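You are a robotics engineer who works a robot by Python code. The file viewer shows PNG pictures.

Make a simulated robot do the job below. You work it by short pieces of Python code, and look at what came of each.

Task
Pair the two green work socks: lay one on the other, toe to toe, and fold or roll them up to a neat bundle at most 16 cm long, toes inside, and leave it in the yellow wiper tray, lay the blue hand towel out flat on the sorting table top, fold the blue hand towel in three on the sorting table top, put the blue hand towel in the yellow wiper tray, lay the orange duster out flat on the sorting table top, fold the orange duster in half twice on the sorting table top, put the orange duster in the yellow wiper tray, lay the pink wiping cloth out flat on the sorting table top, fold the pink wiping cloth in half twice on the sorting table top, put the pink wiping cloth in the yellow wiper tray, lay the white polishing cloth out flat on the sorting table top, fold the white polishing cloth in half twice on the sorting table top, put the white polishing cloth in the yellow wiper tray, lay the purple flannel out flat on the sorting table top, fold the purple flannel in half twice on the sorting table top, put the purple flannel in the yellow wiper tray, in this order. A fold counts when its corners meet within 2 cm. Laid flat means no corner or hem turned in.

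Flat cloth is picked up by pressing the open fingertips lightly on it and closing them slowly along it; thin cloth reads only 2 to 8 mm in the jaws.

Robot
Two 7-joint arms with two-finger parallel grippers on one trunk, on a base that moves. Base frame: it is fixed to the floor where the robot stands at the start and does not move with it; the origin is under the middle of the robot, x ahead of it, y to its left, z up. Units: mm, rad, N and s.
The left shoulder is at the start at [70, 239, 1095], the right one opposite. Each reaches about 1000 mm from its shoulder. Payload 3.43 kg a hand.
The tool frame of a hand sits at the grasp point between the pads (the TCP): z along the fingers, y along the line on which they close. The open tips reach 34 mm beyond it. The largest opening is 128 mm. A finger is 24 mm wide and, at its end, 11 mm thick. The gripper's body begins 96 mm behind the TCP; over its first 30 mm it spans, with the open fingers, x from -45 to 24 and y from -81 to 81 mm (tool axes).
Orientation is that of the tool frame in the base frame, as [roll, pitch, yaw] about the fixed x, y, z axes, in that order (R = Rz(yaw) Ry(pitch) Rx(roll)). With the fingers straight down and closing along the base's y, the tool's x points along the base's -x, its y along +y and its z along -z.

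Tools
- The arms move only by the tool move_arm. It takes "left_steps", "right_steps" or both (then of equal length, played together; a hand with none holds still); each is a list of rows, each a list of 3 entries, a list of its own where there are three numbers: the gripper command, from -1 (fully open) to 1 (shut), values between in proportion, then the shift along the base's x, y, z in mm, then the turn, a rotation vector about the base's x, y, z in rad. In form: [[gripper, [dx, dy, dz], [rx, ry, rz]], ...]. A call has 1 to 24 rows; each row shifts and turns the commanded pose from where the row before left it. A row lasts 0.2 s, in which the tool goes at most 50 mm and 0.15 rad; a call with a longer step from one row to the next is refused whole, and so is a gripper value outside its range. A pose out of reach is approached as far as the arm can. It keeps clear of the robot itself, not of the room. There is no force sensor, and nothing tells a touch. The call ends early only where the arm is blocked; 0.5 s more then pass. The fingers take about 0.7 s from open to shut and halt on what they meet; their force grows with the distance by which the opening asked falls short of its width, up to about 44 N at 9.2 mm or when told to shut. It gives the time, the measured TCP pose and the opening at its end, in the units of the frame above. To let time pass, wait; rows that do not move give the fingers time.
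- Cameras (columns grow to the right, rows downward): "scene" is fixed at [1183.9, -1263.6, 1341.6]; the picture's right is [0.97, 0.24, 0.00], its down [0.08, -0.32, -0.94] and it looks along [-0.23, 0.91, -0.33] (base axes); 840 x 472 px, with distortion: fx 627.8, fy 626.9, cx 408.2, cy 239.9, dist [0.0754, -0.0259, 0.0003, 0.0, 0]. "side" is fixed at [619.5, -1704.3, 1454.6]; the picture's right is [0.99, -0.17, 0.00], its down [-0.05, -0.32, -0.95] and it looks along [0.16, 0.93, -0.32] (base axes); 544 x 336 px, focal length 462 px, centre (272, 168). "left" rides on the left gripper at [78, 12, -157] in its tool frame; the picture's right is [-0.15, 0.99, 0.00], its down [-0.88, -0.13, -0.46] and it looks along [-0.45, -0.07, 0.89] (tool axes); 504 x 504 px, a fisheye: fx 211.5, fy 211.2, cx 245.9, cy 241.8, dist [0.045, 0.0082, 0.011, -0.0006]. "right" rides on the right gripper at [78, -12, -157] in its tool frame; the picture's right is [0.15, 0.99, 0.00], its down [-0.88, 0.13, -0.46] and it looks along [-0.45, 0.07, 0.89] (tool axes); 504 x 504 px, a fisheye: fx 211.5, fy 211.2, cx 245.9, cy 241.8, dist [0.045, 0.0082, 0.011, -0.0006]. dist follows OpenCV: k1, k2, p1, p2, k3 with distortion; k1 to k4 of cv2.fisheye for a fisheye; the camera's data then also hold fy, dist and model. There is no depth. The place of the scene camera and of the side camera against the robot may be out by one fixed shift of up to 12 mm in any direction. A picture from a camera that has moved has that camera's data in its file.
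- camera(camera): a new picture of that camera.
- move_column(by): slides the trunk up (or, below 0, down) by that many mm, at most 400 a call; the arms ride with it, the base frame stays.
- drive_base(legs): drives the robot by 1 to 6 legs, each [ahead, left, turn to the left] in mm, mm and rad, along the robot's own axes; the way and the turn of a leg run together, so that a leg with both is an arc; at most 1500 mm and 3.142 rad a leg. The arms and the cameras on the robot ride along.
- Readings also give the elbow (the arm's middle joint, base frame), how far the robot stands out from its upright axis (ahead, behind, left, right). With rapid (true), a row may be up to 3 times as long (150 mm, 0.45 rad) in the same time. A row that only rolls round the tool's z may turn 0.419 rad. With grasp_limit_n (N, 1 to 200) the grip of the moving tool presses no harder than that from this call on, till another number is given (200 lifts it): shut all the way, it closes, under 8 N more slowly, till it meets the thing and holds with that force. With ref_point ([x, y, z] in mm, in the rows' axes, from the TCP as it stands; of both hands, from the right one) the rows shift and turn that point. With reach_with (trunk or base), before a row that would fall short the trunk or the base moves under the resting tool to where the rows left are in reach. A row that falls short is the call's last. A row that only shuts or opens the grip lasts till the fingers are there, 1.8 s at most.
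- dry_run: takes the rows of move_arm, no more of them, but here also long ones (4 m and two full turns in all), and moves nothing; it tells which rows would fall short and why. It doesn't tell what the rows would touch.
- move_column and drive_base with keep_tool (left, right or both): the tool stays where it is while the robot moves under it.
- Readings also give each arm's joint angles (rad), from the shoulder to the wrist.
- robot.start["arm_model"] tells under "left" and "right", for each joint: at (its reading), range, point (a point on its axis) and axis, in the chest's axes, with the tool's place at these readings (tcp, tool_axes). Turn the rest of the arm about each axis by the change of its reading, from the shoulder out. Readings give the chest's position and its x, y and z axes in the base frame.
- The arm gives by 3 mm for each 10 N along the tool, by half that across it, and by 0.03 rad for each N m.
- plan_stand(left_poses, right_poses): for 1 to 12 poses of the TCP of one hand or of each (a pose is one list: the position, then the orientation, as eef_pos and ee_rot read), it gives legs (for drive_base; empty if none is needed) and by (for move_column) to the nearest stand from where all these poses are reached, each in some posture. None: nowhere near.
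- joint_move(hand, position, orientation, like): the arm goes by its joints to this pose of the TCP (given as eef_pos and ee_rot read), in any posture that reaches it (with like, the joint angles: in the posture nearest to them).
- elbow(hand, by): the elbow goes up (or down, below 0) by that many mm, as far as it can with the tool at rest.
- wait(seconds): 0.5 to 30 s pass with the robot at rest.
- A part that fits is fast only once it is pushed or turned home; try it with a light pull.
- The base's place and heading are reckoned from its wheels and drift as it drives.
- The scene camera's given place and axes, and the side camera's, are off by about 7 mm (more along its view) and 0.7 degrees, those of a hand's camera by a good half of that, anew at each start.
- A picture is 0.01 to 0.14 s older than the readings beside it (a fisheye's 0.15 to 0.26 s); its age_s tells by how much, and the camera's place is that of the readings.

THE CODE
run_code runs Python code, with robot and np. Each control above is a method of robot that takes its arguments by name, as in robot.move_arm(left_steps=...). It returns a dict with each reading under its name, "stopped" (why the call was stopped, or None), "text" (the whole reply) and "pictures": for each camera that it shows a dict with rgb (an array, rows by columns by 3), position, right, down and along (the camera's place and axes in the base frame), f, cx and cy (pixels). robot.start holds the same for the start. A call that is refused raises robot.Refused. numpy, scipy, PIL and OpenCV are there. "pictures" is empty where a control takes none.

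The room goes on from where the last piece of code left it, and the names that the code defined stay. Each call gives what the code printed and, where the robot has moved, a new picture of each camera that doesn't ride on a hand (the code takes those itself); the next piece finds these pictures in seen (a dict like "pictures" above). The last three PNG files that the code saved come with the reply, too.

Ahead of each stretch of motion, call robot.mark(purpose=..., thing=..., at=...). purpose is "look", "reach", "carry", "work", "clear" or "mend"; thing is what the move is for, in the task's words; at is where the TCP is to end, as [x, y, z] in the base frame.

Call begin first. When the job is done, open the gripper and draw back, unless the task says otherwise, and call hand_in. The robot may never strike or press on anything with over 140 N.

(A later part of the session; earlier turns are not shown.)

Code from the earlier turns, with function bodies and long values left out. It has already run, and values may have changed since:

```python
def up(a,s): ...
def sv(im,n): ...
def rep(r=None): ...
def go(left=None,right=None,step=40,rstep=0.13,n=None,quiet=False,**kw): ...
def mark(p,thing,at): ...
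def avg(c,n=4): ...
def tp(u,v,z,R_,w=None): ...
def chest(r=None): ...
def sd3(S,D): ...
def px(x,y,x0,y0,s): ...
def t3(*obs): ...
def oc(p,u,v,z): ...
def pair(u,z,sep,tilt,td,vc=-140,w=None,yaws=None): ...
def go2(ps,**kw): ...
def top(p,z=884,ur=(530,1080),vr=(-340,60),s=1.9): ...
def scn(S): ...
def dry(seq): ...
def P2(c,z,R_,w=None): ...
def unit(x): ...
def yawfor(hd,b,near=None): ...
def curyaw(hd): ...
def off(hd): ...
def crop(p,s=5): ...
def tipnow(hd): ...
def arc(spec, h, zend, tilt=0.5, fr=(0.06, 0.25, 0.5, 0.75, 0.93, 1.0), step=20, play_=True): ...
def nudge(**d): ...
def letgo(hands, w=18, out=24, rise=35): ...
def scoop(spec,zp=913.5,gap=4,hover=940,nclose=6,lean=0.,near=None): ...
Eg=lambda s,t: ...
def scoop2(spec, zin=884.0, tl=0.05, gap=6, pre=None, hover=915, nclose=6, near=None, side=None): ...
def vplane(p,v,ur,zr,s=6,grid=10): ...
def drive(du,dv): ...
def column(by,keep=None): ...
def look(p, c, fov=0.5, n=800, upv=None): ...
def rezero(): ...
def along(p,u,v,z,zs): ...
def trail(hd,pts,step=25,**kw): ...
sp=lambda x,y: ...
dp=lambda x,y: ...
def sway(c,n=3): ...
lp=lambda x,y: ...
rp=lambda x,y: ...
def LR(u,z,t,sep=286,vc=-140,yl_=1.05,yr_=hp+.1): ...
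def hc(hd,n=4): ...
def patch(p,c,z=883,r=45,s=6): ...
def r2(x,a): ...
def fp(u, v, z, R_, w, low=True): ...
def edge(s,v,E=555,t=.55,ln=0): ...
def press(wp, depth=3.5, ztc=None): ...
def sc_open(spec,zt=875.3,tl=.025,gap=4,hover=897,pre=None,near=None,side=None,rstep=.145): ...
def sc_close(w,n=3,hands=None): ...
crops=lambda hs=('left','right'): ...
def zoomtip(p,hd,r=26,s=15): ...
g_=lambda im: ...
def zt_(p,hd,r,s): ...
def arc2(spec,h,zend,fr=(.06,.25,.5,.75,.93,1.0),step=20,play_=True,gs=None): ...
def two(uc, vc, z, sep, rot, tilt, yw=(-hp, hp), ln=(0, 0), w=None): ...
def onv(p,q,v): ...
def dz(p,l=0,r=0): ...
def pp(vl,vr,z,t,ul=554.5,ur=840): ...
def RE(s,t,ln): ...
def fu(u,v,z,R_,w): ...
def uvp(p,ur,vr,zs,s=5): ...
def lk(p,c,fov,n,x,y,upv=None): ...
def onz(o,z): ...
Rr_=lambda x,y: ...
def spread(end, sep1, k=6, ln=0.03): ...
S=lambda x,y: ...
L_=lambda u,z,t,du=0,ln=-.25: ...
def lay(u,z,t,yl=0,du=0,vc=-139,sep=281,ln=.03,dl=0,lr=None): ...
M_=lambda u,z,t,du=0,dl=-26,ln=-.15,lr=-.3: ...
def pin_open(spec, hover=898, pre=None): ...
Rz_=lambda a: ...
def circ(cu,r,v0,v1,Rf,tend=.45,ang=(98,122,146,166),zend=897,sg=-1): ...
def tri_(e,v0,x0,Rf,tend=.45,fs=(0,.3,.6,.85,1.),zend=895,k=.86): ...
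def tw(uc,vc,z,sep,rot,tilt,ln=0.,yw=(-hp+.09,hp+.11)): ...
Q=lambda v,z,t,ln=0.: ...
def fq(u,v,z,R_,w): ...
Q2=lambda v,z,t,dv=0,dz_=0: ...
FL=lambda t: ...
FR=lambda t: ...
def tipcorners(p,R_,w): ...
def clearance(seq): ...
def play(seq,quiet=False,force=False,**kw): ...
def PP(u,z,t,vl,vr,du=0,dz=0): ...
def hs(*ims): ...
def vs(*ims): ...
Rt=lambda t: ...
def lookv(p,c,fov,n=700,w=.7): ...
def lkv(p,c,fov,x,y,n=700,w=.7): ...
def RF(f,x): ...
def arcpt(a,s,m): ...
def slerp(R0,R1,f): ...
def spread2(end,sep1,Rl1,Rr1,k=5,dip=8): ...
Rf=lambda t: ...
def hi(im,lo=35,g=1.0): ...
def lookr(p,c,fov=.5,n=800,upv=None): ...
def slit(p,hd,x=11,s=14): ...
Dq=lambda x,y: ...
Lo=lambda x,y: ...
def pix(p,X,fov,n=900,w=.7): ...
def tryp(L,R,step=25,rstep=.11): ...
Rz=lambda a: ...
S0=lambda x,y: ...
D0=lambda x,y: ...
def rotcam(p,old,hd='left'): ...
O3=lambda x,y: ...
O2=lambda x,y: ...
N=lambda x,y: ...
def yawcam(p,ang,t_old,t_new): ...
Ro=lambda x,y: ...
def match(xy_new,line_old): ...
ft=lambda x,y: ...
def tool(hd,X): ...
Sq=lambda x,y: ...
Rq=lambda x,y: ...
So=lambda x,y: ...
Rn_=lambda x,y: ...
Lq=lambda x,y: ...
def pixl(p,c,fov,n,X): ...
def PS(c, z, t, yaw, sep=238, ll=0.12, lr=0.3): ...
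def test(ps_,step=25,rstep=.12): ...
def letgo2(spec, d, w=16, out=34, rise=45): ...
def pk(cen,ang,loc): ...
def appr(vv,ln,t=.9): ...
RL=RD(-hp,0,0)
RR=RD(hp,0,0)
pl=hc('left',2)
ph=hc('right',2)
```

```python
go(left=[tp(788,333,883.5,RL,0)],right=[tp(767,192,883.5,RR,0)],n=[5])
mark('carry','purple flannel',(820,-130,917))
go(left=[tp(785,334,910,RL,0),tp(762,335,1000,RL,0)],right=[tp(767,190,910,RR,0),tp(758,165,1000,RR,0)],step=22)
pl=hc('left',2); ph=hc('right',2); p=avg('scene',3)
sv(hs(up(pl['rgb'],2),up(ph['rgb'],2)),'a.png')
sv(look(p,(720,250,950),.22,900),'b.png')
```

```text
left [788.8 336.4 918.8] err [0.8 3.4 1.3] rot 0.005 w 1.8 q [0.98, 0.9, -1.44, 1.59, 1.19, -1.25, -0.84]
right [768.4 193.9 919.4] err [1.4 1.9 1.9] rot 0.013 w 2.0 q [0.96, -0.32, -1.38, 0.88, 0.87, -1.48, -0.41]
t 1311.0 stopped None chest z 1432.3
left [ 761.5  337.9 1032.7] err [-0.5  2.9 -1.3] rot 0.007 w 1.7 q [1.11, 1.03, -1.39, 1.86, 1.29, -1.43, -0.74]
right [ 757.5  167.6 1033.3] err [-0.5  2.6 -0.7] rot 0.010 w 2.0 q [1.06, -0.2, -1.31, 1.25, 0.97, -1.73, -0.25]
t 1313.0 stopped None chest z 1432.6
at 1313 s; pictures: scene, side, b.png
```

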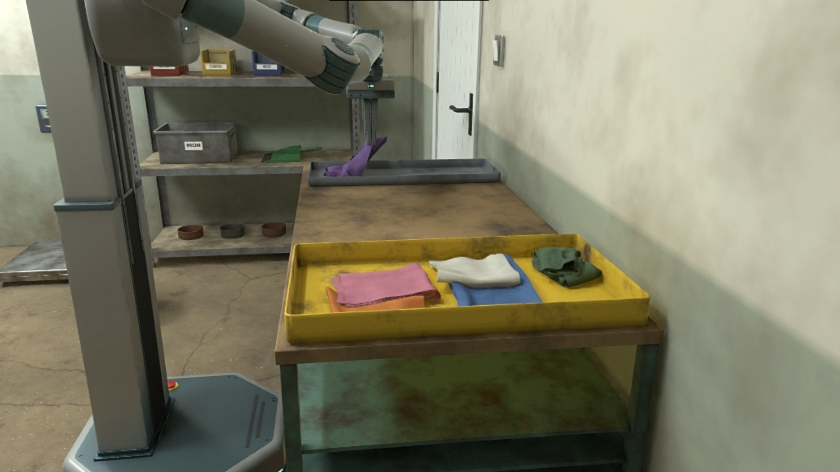

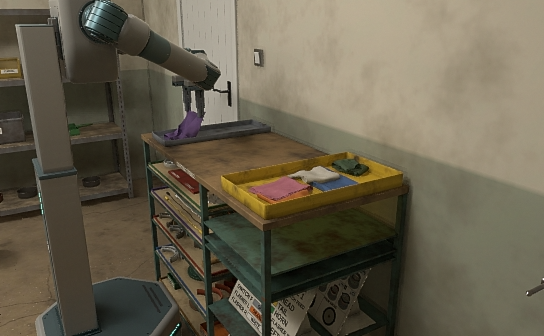

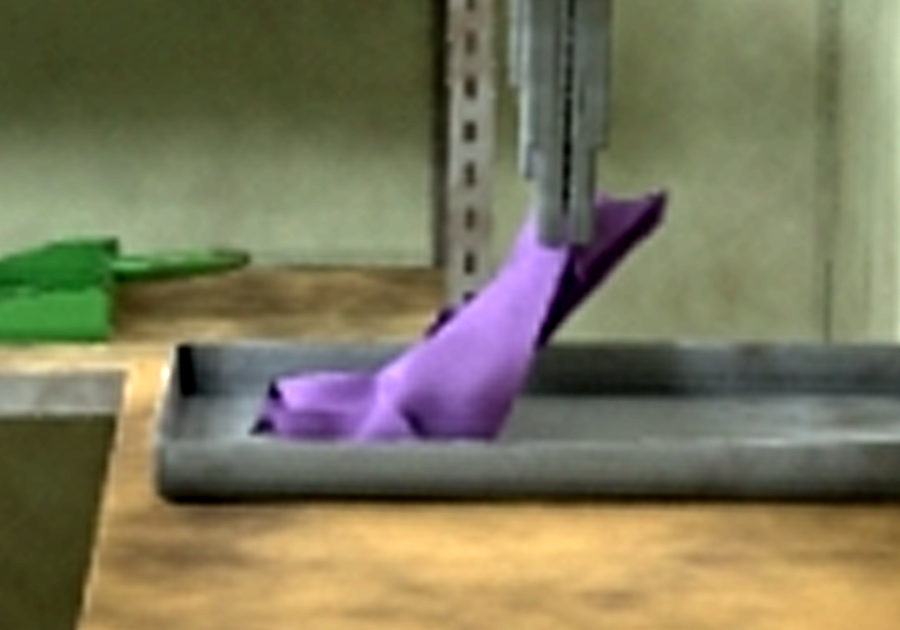

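```python
L=[tp(740,335,1075,RL,0),tp(735,315,1140,RL,0),tp(735,190,1145,RL,0)]
R=[tp(740,148,1075,RR,0),tp(735,118,1140,RR,0),tp(735,-12,1145,RR,0)]
if tryp(L,R): go(left=L,right=R,step=30)
pl=hc('left',2); ph=hc('right',2); p=avg('scene',3); p2=avg('side',3)
sv(hs(up(pl['rgb'],1.9),up(ph['rgb'],1.9)),'a.png')
sv(hs(lookv(p,(735,90,1040),.24),lookv(p2,(735,90,1040),.22)),'b.png')
```

```text
None every row is in reach
left [ 736.6  190.3 1177.8] err [ 1.6  0.3 -1.2] rot 0.009 w 1.7 q [1.35, 0.81, -1.33, 2.09, 1.48, -1.71, -0.32]
right [ 737.   -11.4 1178.4] err [ 2.   0.6 -0.6] rot 0.011 w 2.0 q [1.39, 0.25, -1.4, 1.85, 1.44, -1.74, -0.0]
t 1315.8 stopped None chest z 1432.4
at 1316 s; pictures: scene, side, a.png, b.png
```

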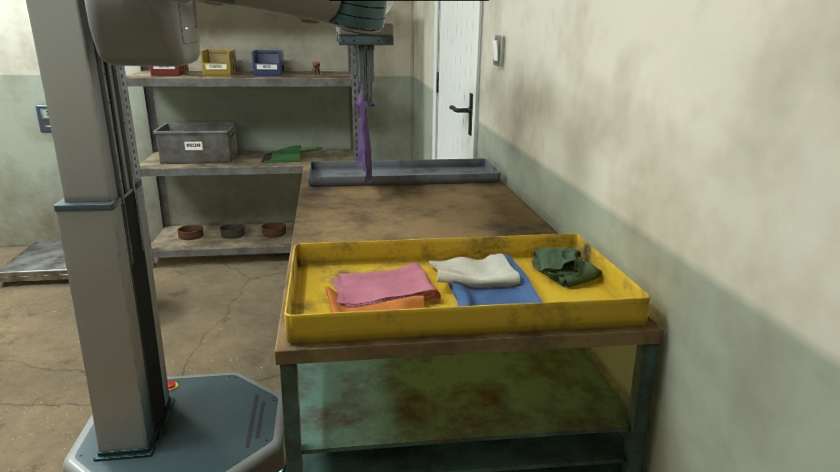

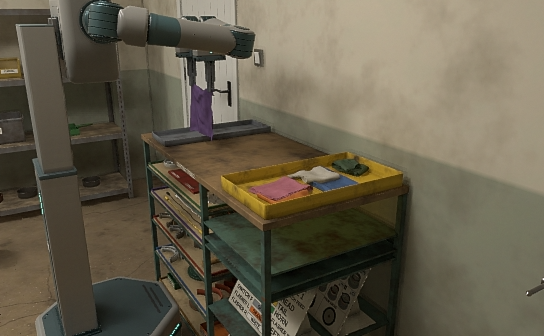

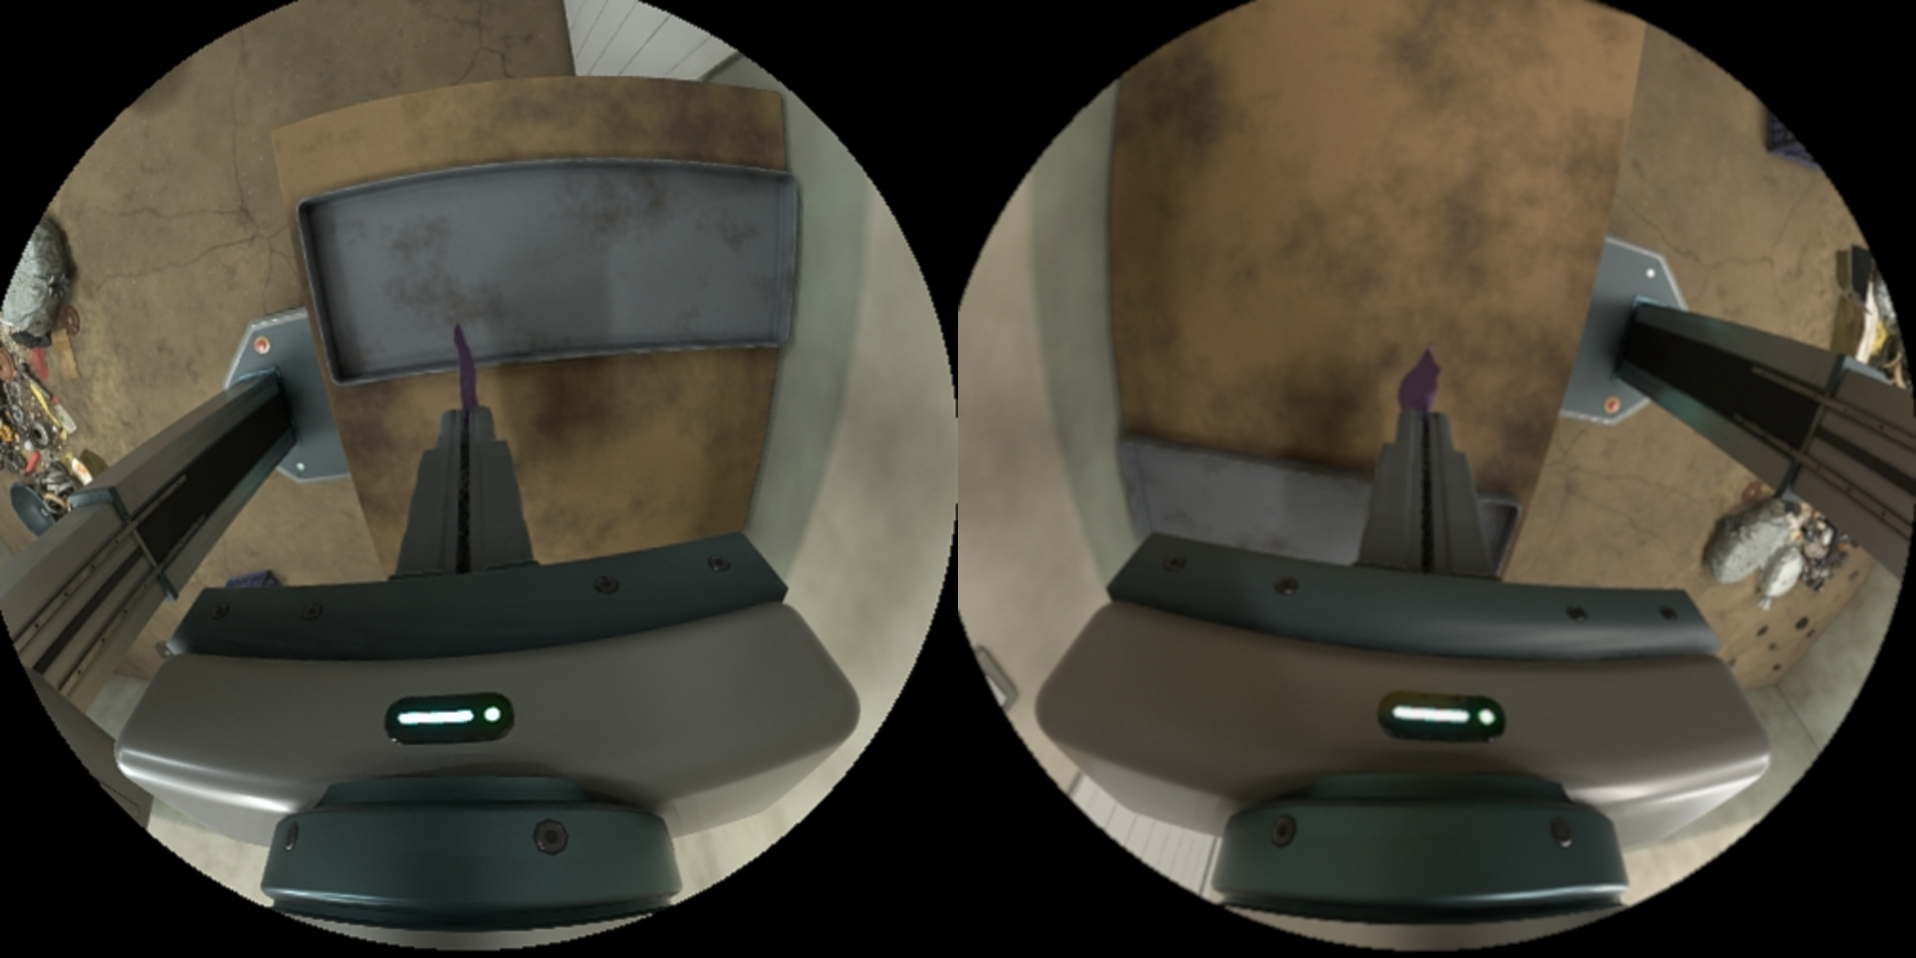

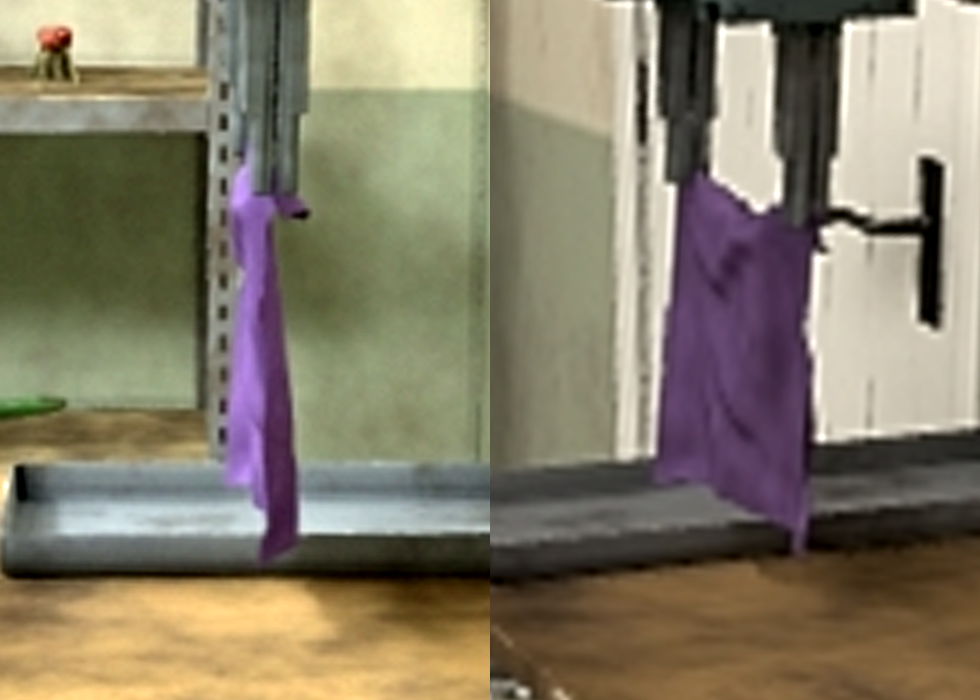

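```python
print((RE(1,0,0).inv()*RL).magnitude(),(RE(-1,0,0).inv()*RR).magnitude())
c0=(735,90,1040)
print(t3(lkv(p,c0,.24,262,560),lkv(p2,c0,.22,798-490,555)), t3(lkv(p,c0,.24,226,485),lkv(p2,c0,.22,657-490,482)))
r=drive(0,-110); rep()
def PF(u,z,t,sep=208,vc=-140,w=0): return (tp(u,vc+sep/2,z,RE(1,t,0),w),tp(u,vc-sep/2,z,RE(-1,t,0),w))
path=[PF(660,1128,-.15,206,-110),PF(585,1108,-.3),PF(588,1088,-.3),PF(640,1045,-.3),PF(705,985,-.3),PF(765,925,-.25),PF(790,896,-.1)]
print(test(path))
```

```text
0.0 0.0
(array([739.4,  -6.9, 929.9]), [6.0, 6.0]) (array([729.8, 221.8, 924.3]), [3.7, 3.7])
None {}
left [ 735.4   85.2 1176.4] err [ 1.6  0.3 -1.2] rot 0.009 w 1.7 q [1.35, 0.82, -1.33, 2.09, 1.48, -1.71, -0.32]
right [ 735.9 -116.8 1177. ] err [ 2.   0.6 -0.6] rot 0.011 w 2.0 q [1.4, 0.25, -1.4, 1.85, 1.44, -1.74, -0.0]
t 1318.9 stopped None chest z 1432.7
(None, 'every row is in reach')
at 1319 s; pictures: scene, side
```

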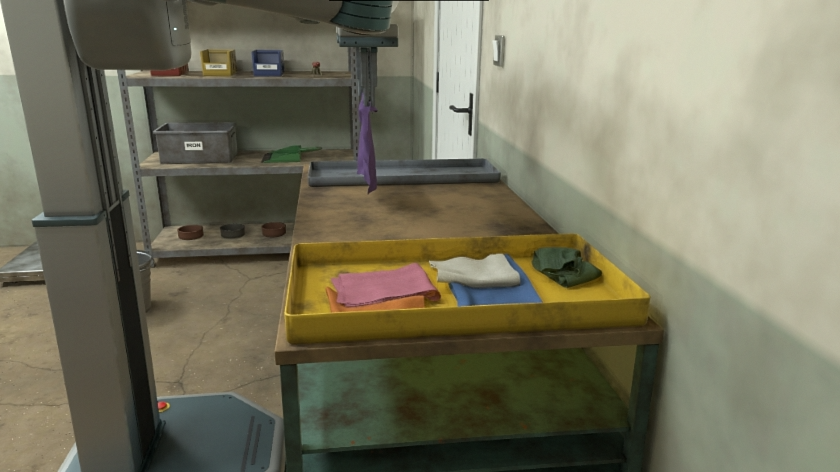

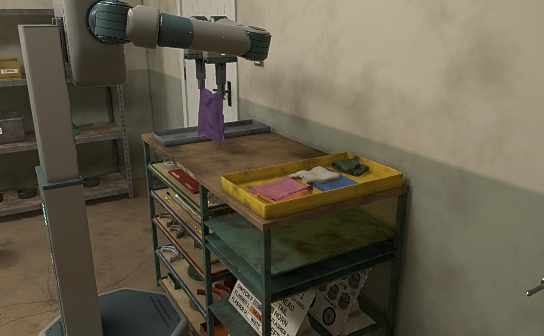

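```python
path=[PF(660,1135,-.15,205,-100),PF(580,1122,-.3),PF(582,1102,-.3),PF(636,1056,-.3),PF(710,986,-.3),PF(776,924,-.25),PF(800,898,-.1)]
mark('carry','purple flannel',(800,-244,917))
print(test(path))
go2(path,step=24,rstep=.1)
pl=hc('left',2); ph=hc('right',2); p=avg('scene',3)
sv(hs(top(pl,884,(520,880),(-200,40),2.6),top(ph,884,(520,880),(-320,-80),2.6)),'a.png')
sv(look(p,(700,-140,890),.33,1100),'b.png')
```

```text
(None, 'every row is in reach')
left [804.7 -39.4 933.4] err [ 1.3 -3.4  1.6] rot 0.014 w 1.8 q [1.09, 0.4, -1.52, 1.45, 1.24, -1.43, -0.51]
right [ 804.8 -246.5  931.5] err [ 1.4 -2.5 -0.3] rot 0.012 w 2.0 q [1.1, 0.42, -1.54, 1.46, 1.24, -1.41, -0.52]
t 1325.0 stopped None chest z 1434.4
at 1325 s; pictures: scene, side, a.png, b.png
```

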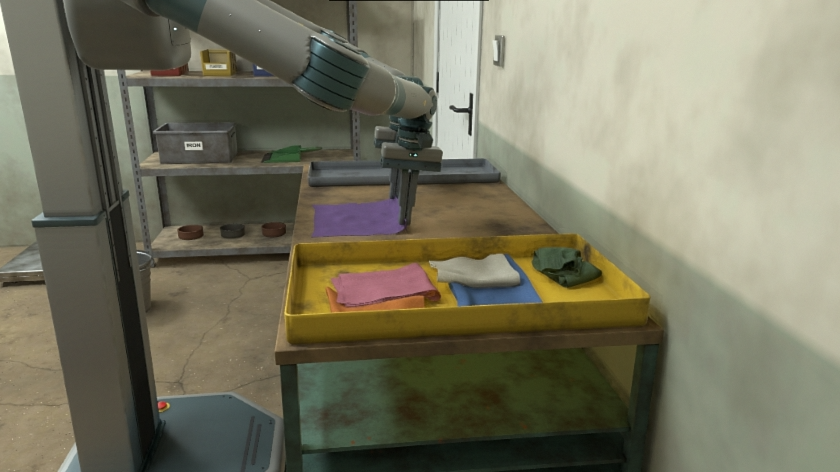

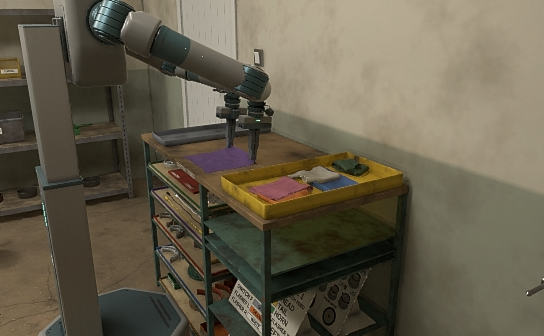

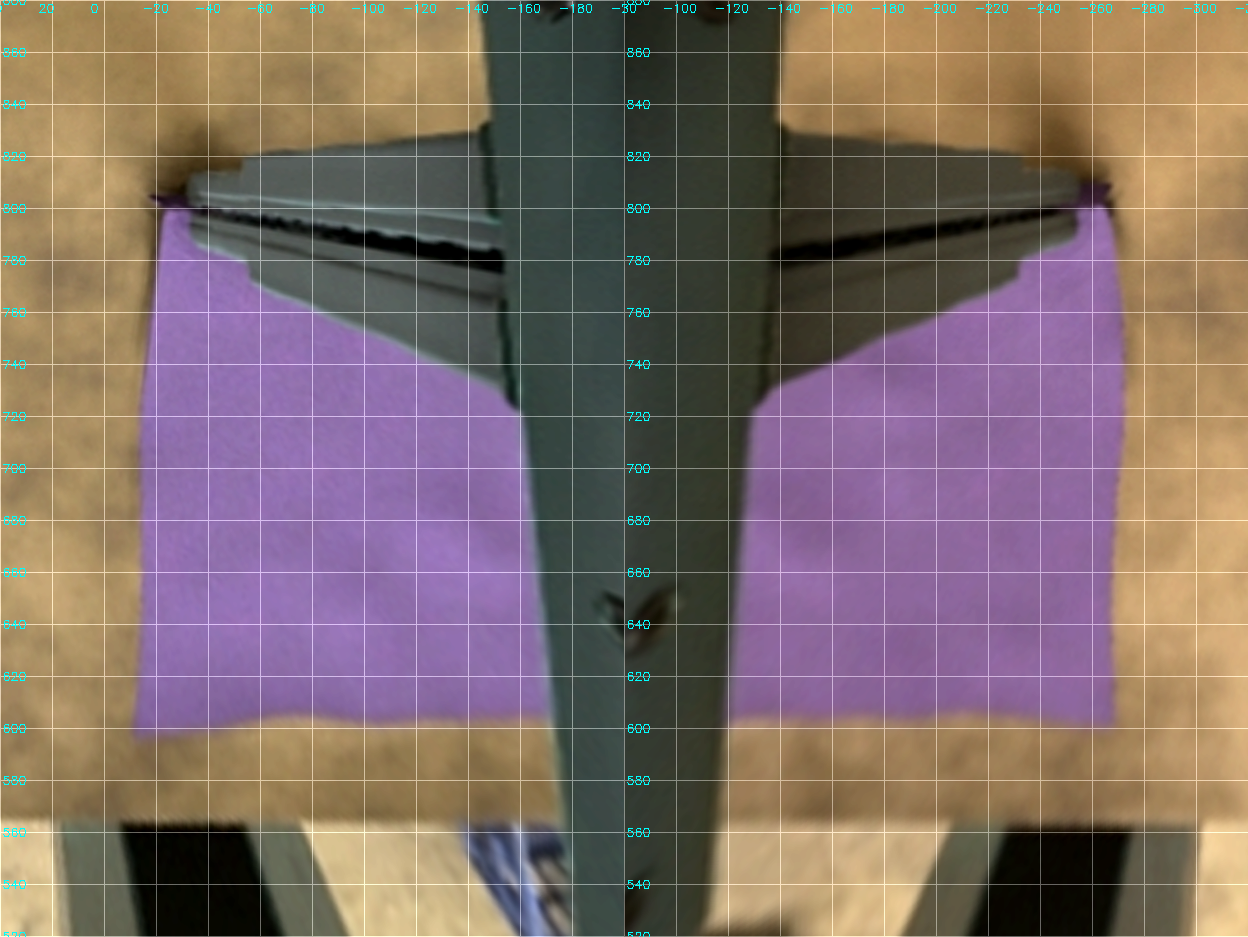

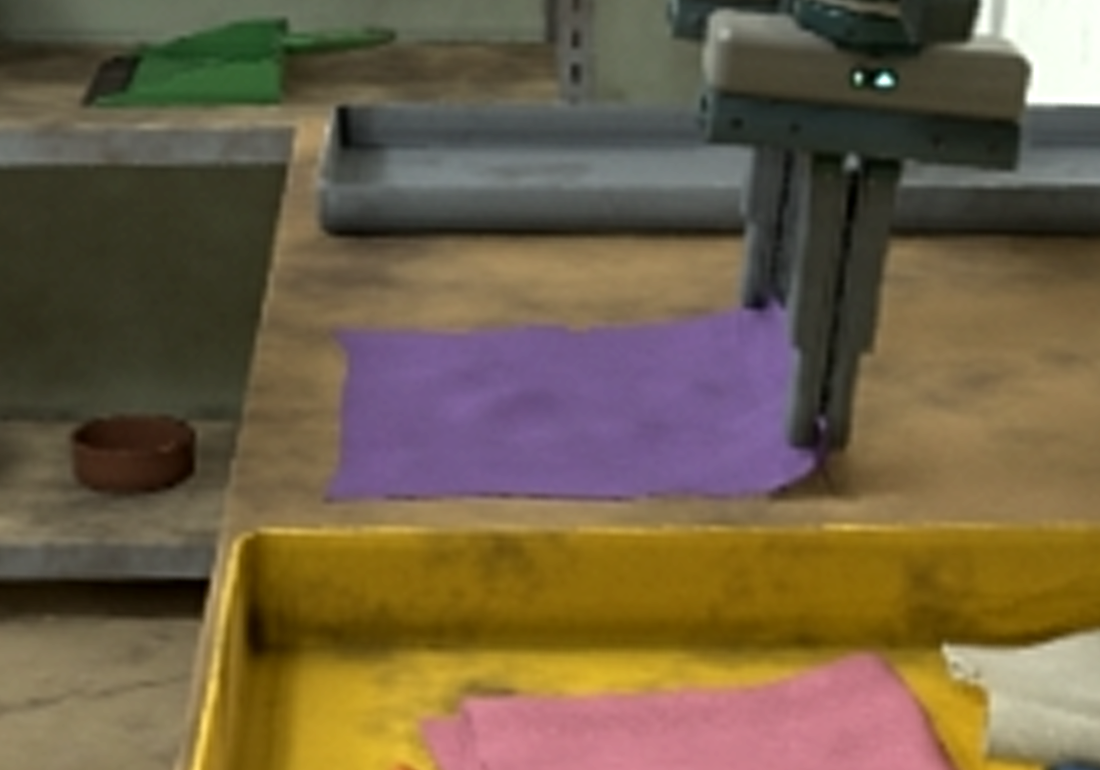

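```python
path=[PF(806,899,.25),PF(807,893,.35),PF(804,888,.25)]
go2(path,step=8,rstep=.1)
pl=hc('left',2); ph=hc('right',2); p=avg('scene',4); p2=avg('side',4)
sv(hs(top(pl,884,(740,880),(-120,20),5),top(ph,884,(740,880),(-300,-160),5)),'a.png')
sv(hs(look(p,(800,-140,890),.16,900),look(p2,(800,-140,890),.16,900)),'b.png')
```

```text
left [796.  -38.7 920.6] err [ 0.4 -2.7 -0.3] rot 0.010 w 1.8 q [1.04, 0.48, -1.61, 1.74, 0.81, -1.32, -0.2]
right [ 797.9 -246.8  920.9] err [ 2.3 -2.8 -0. ] rot 0.013 w 2.0 q [1.05, 0.49, -1.63, 1.74, 0.8, -1.31, -0.21]
t 1327.0 stopped None chest z 1433.6
at 1327 s; pictures: scene, side, a.png, b.png
```

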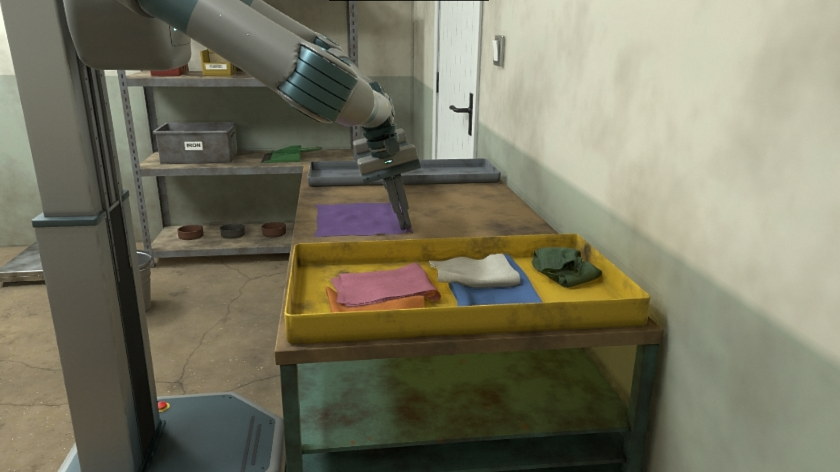

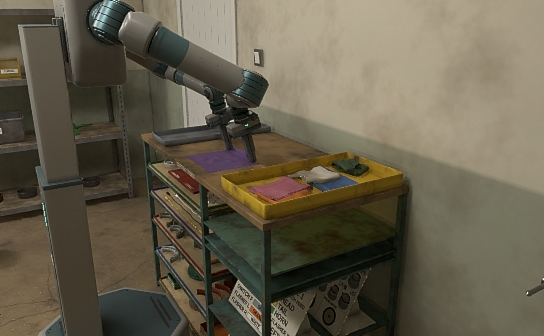

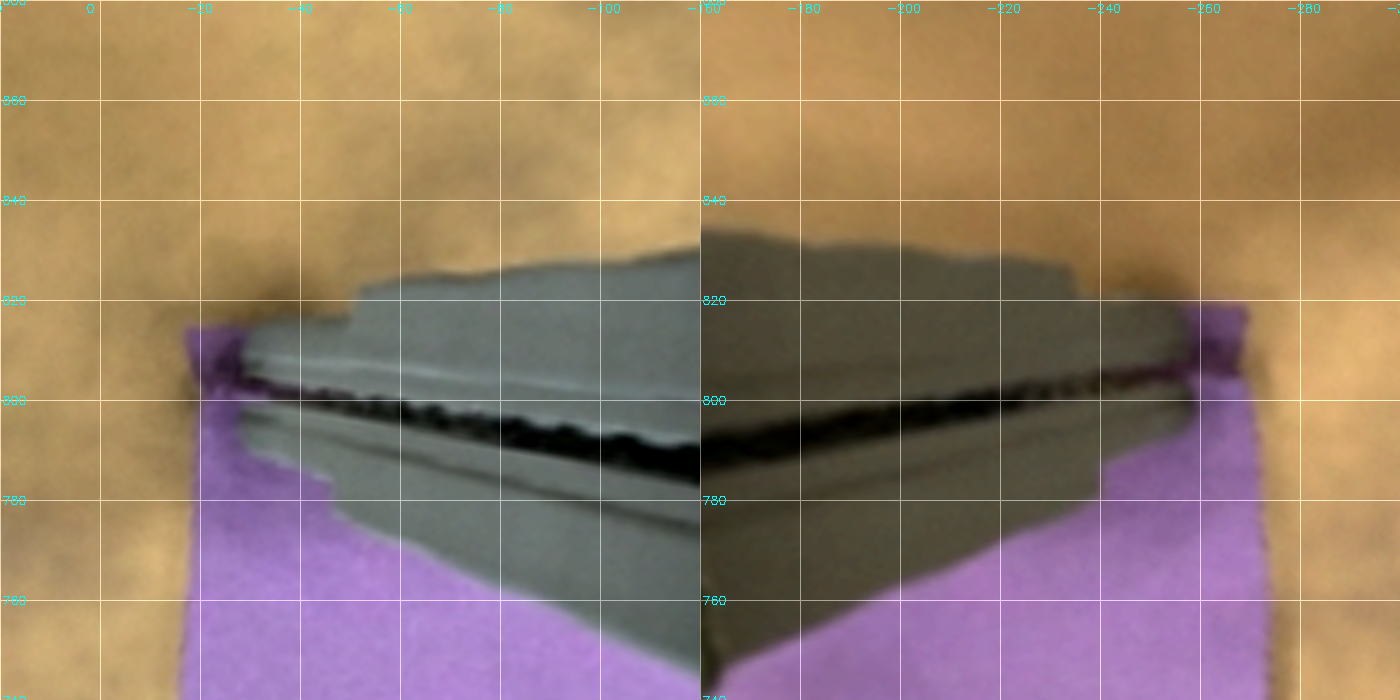

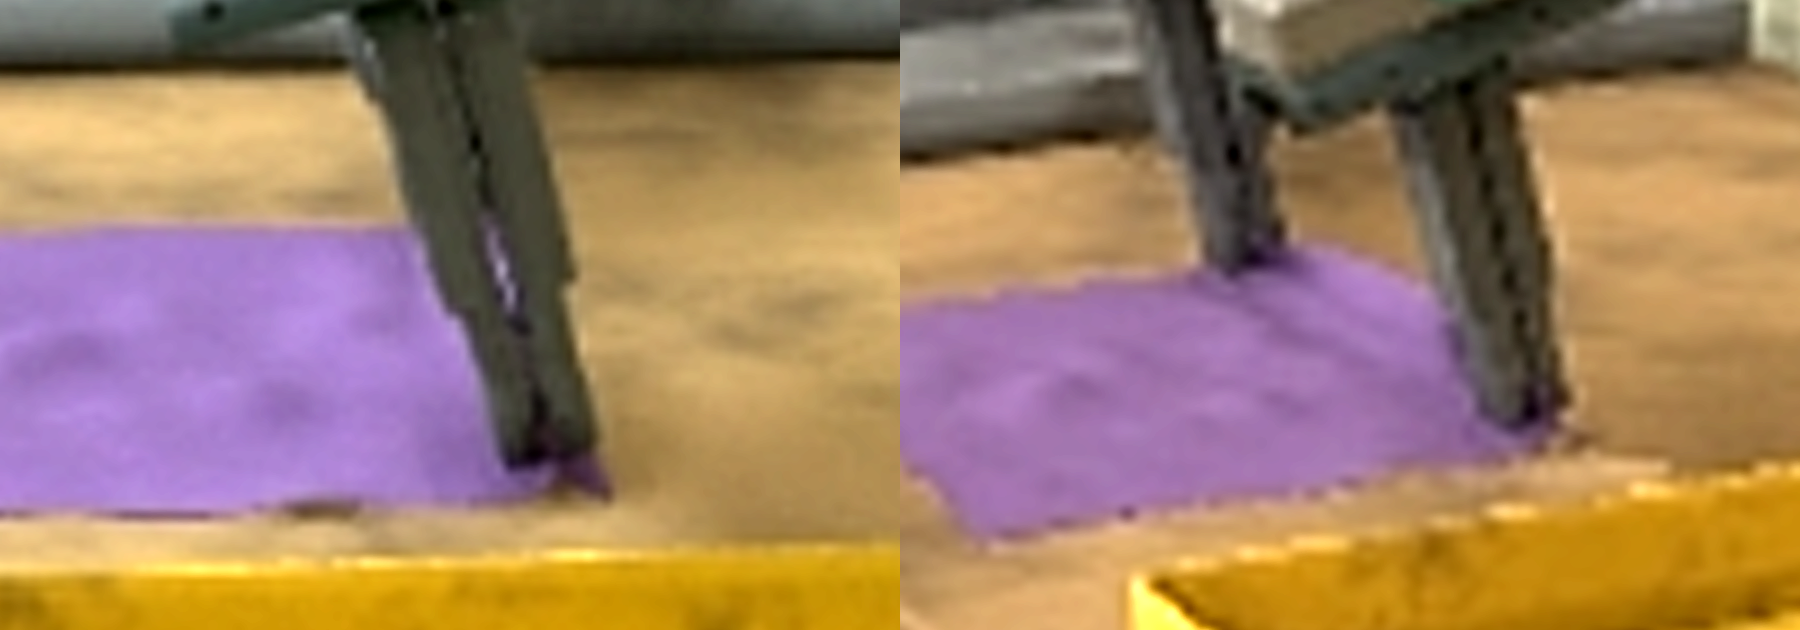

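```python
mark('work','purple flannel',(826,-244,914))
go2([PF(804,884.5,.08),PF(804,880.3,0)],step=5,rstep=.1,quiet=True)
L=[tp(824,-36,880.3,RL,41)];R=[tp(826,-244,880.3,RR,45)]
go(left=L,right=R,n=[7])
pl=hc('left',2); ph=hc('right',2); p=avg('scene',4); p2=avg('side',4)
sv(hs(top(pl,884,(760,900),(-120,20),5),top(ph,884,(760,900),(-300,-160),5)),'a.png')
sv(hs(look(p,(820,-140,890),.16,900),look(p2,(820,-140,890),.16,900)),'b.png')
```

```text
left [824.4 -39.1 915.1] err [ 0.4 -3.1  0.8] rot 0.007 w 41.2 q [1.08, 0.4, -1.56, 1.44, 1.14, -1.34, -0.48]
right [ 826.6 -246.4  914.8] err [ 0.6 -2.4  0.5] rot 0.016 w 44.5 q [1.09, 0.4, -1.57, 1.43, 1.15, -1.33, -0.5]
t 1330.1 stopped None chest z 1433.6
at 1330 s; pictures: scene, side, a.png, b.png
```

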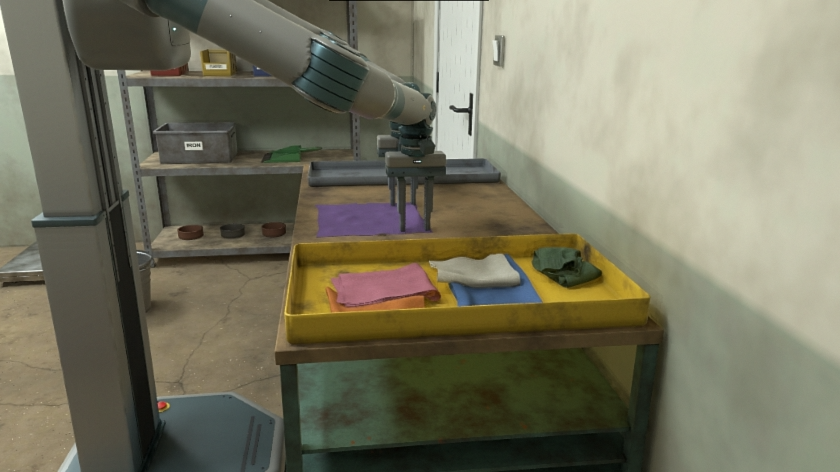

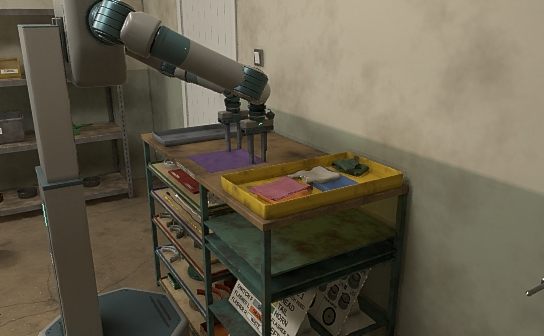

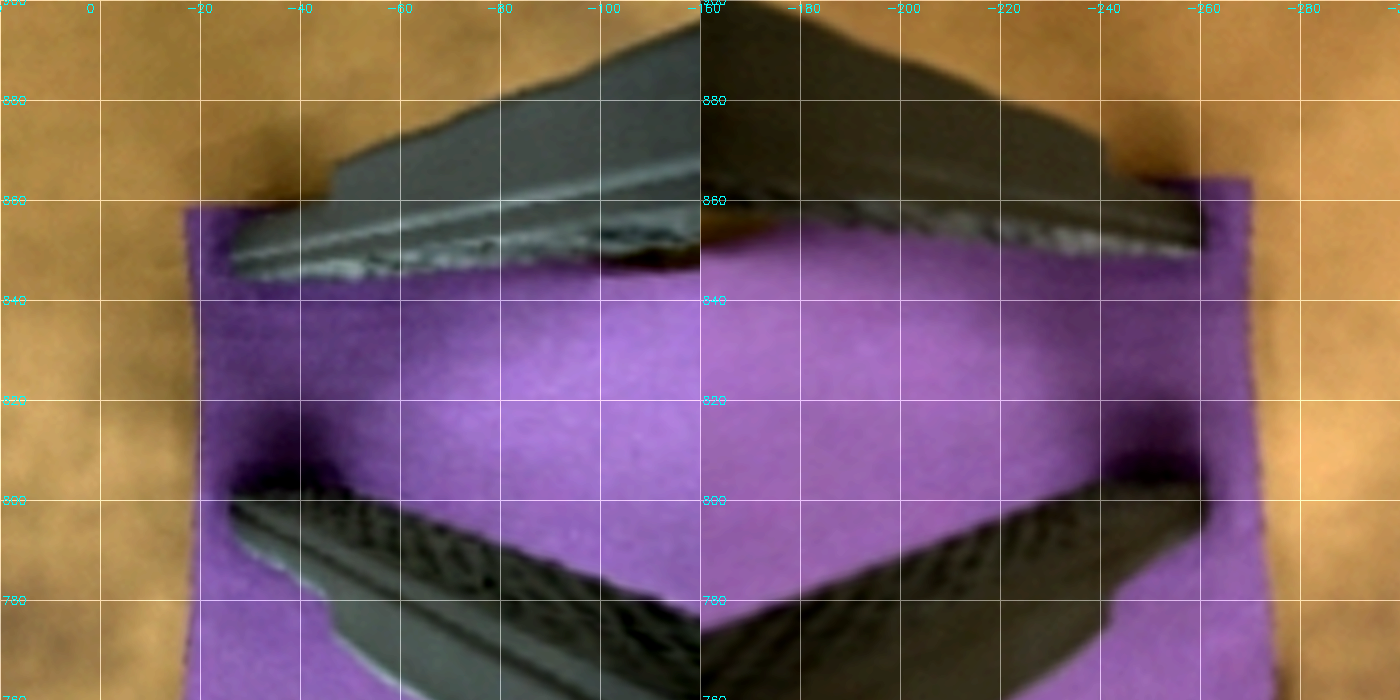

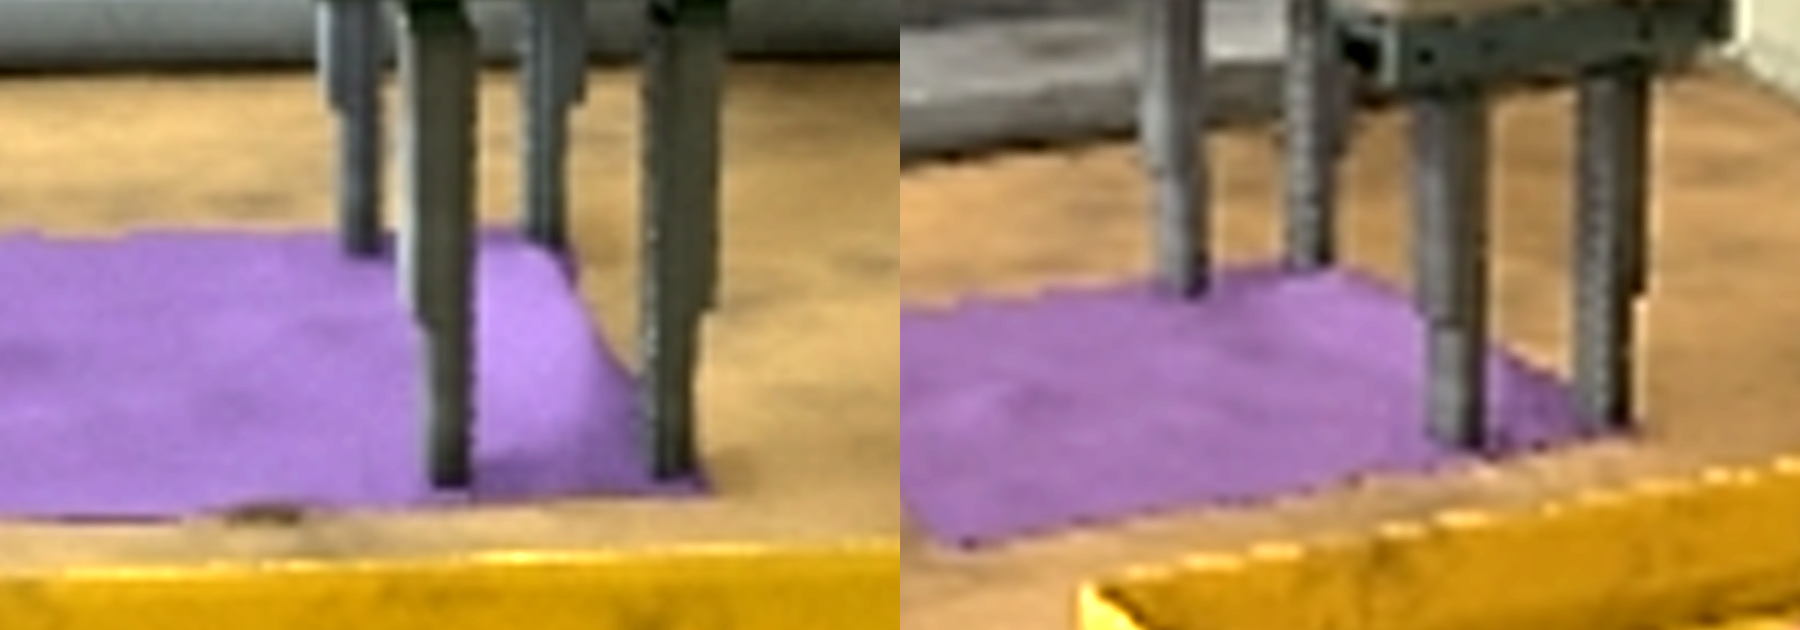

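```python
go(left=[tp(826,-32,880.3,RL,42)],right=[tp(826,-247,880.3,RR,45)],n=[3])
pl=hc('left',2); ph=hc('right',2); p=avg('scene',4); p2=avg('side',4)
sv(hs(top(pl,884,(760,900),(-160,0),5),top(ph,884,(760,900),(-290,-130),5)),'a.png')
sv(hs(look(p,(820,-140,890),.16,900),look(p2,(820,-140,890),.16,900)),'b.png')
```

```text
left [825.6 -36.  915.8] err [-0.4 -4.   1.5] rot 0.007 w 41.2 q [1.08, 0.4, -1.56, 1.44, 1.14, -1.34, -0.49]
right [ 828.  -249.7  915.5] err [ 2.  -2.7  1.2] rot 0.015 w 44.6 q [1.09, 0.41, -1.57, 1.44, 1.15, -1.33, -0.51]
t 1331.0 stopped None chest z 1433.6
at 1331 s; pictures: scene, side, a.png, b.png
```

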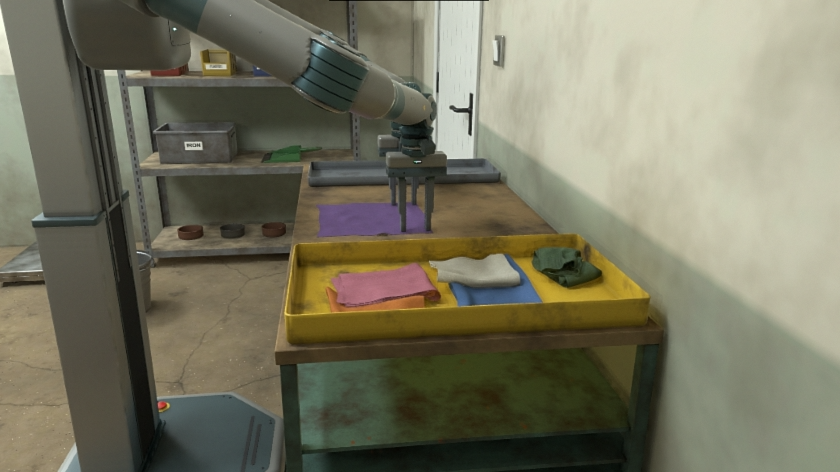

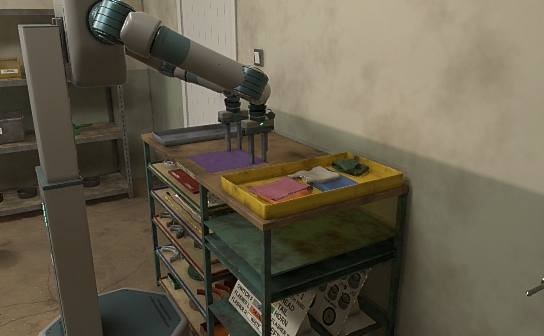

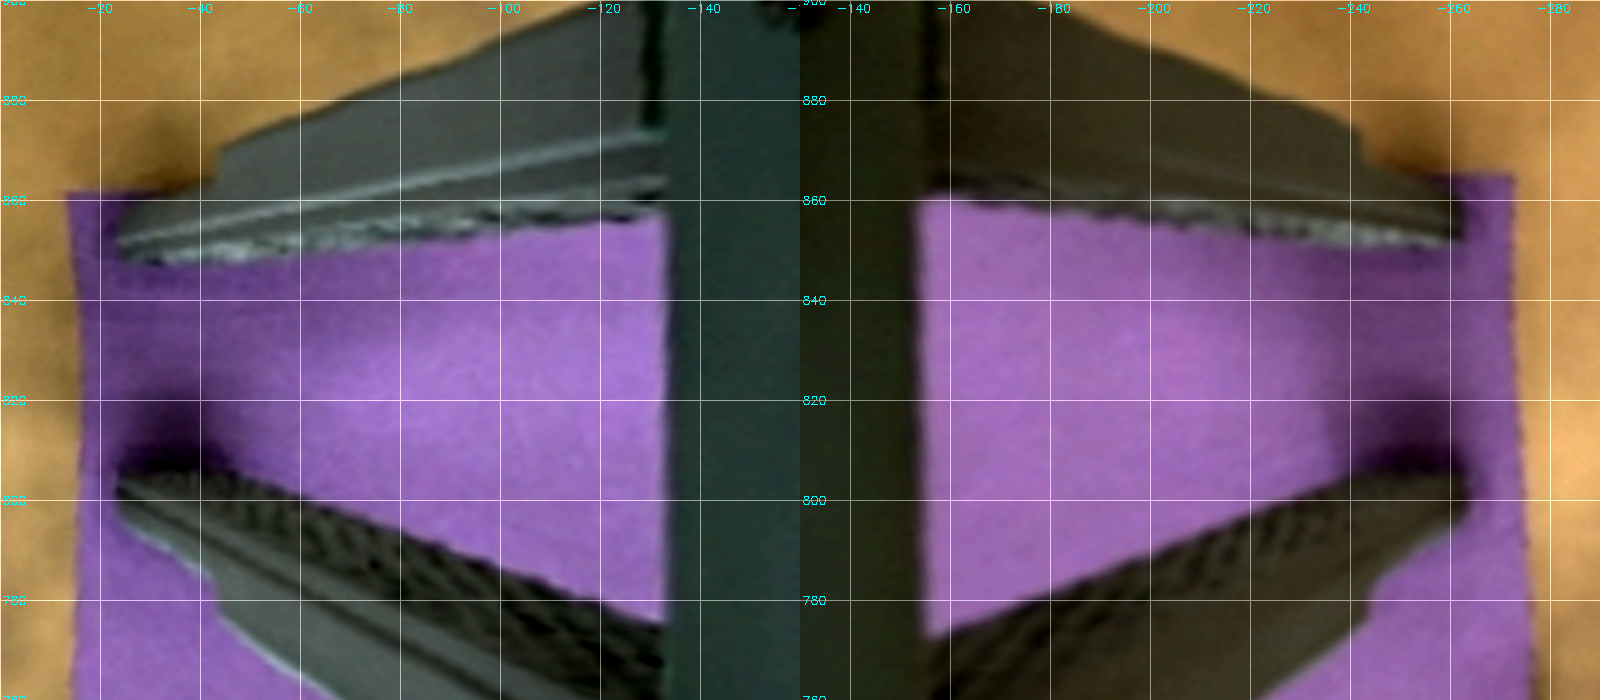

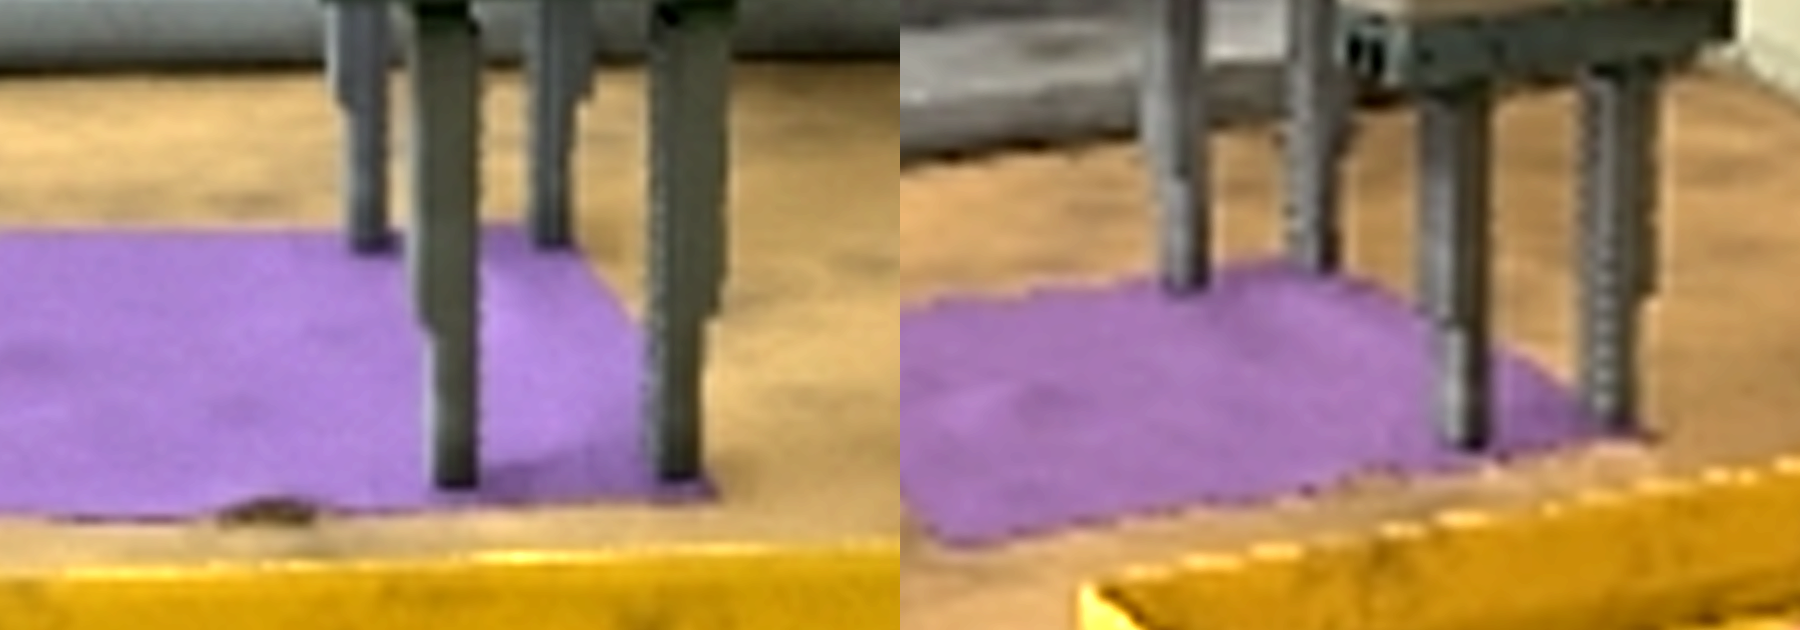

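```python
mark('clear','purple flannel',(720,-250,1000))
L=[tp(826,-32,910,RL,46),tp(720,-30,975,RE(1,.25,0),80)];R=[tp(826,-247,910,RR,48),tp(720,-252,975,RE(-1,.25,0),80)]
go(left=L,right=R,step=30)
pl=hc('left',3); ph=hc('right',3); p=avg('scene',4); p2=avg('side',4)
sv(hs(top(pl,883,(540,900),(-200,40),2.8),top(ph,883,(540,900),(-320,-80),2.8)),'a.png')
sv(vs(look(p,(735,-140,885),.26,1100)[200:600],look(p2,(735,-140,885),.26,1100)[200:600]),'b.png')
```

```text
left [ 712.1  -31.3 1007.7] err [ 0.5 -1.3 -0.2] rot 0.005 w 80.1 q [1.11, 0.57, -1.6, 2.13, 0.84, -1.54, 0.01]
right [ 714.8 -254.5 1007.5] err [ 3.2 -2.5 -0.4] rot 0.008 w 79.9 q [1.12, 0.59, -1.61, 2.13, 0.85, -1.53, -0.0]
t 1332.7 stopped None chest z 1431.9
at 1333 s; pictures: scene, side, a.png, b.png
```

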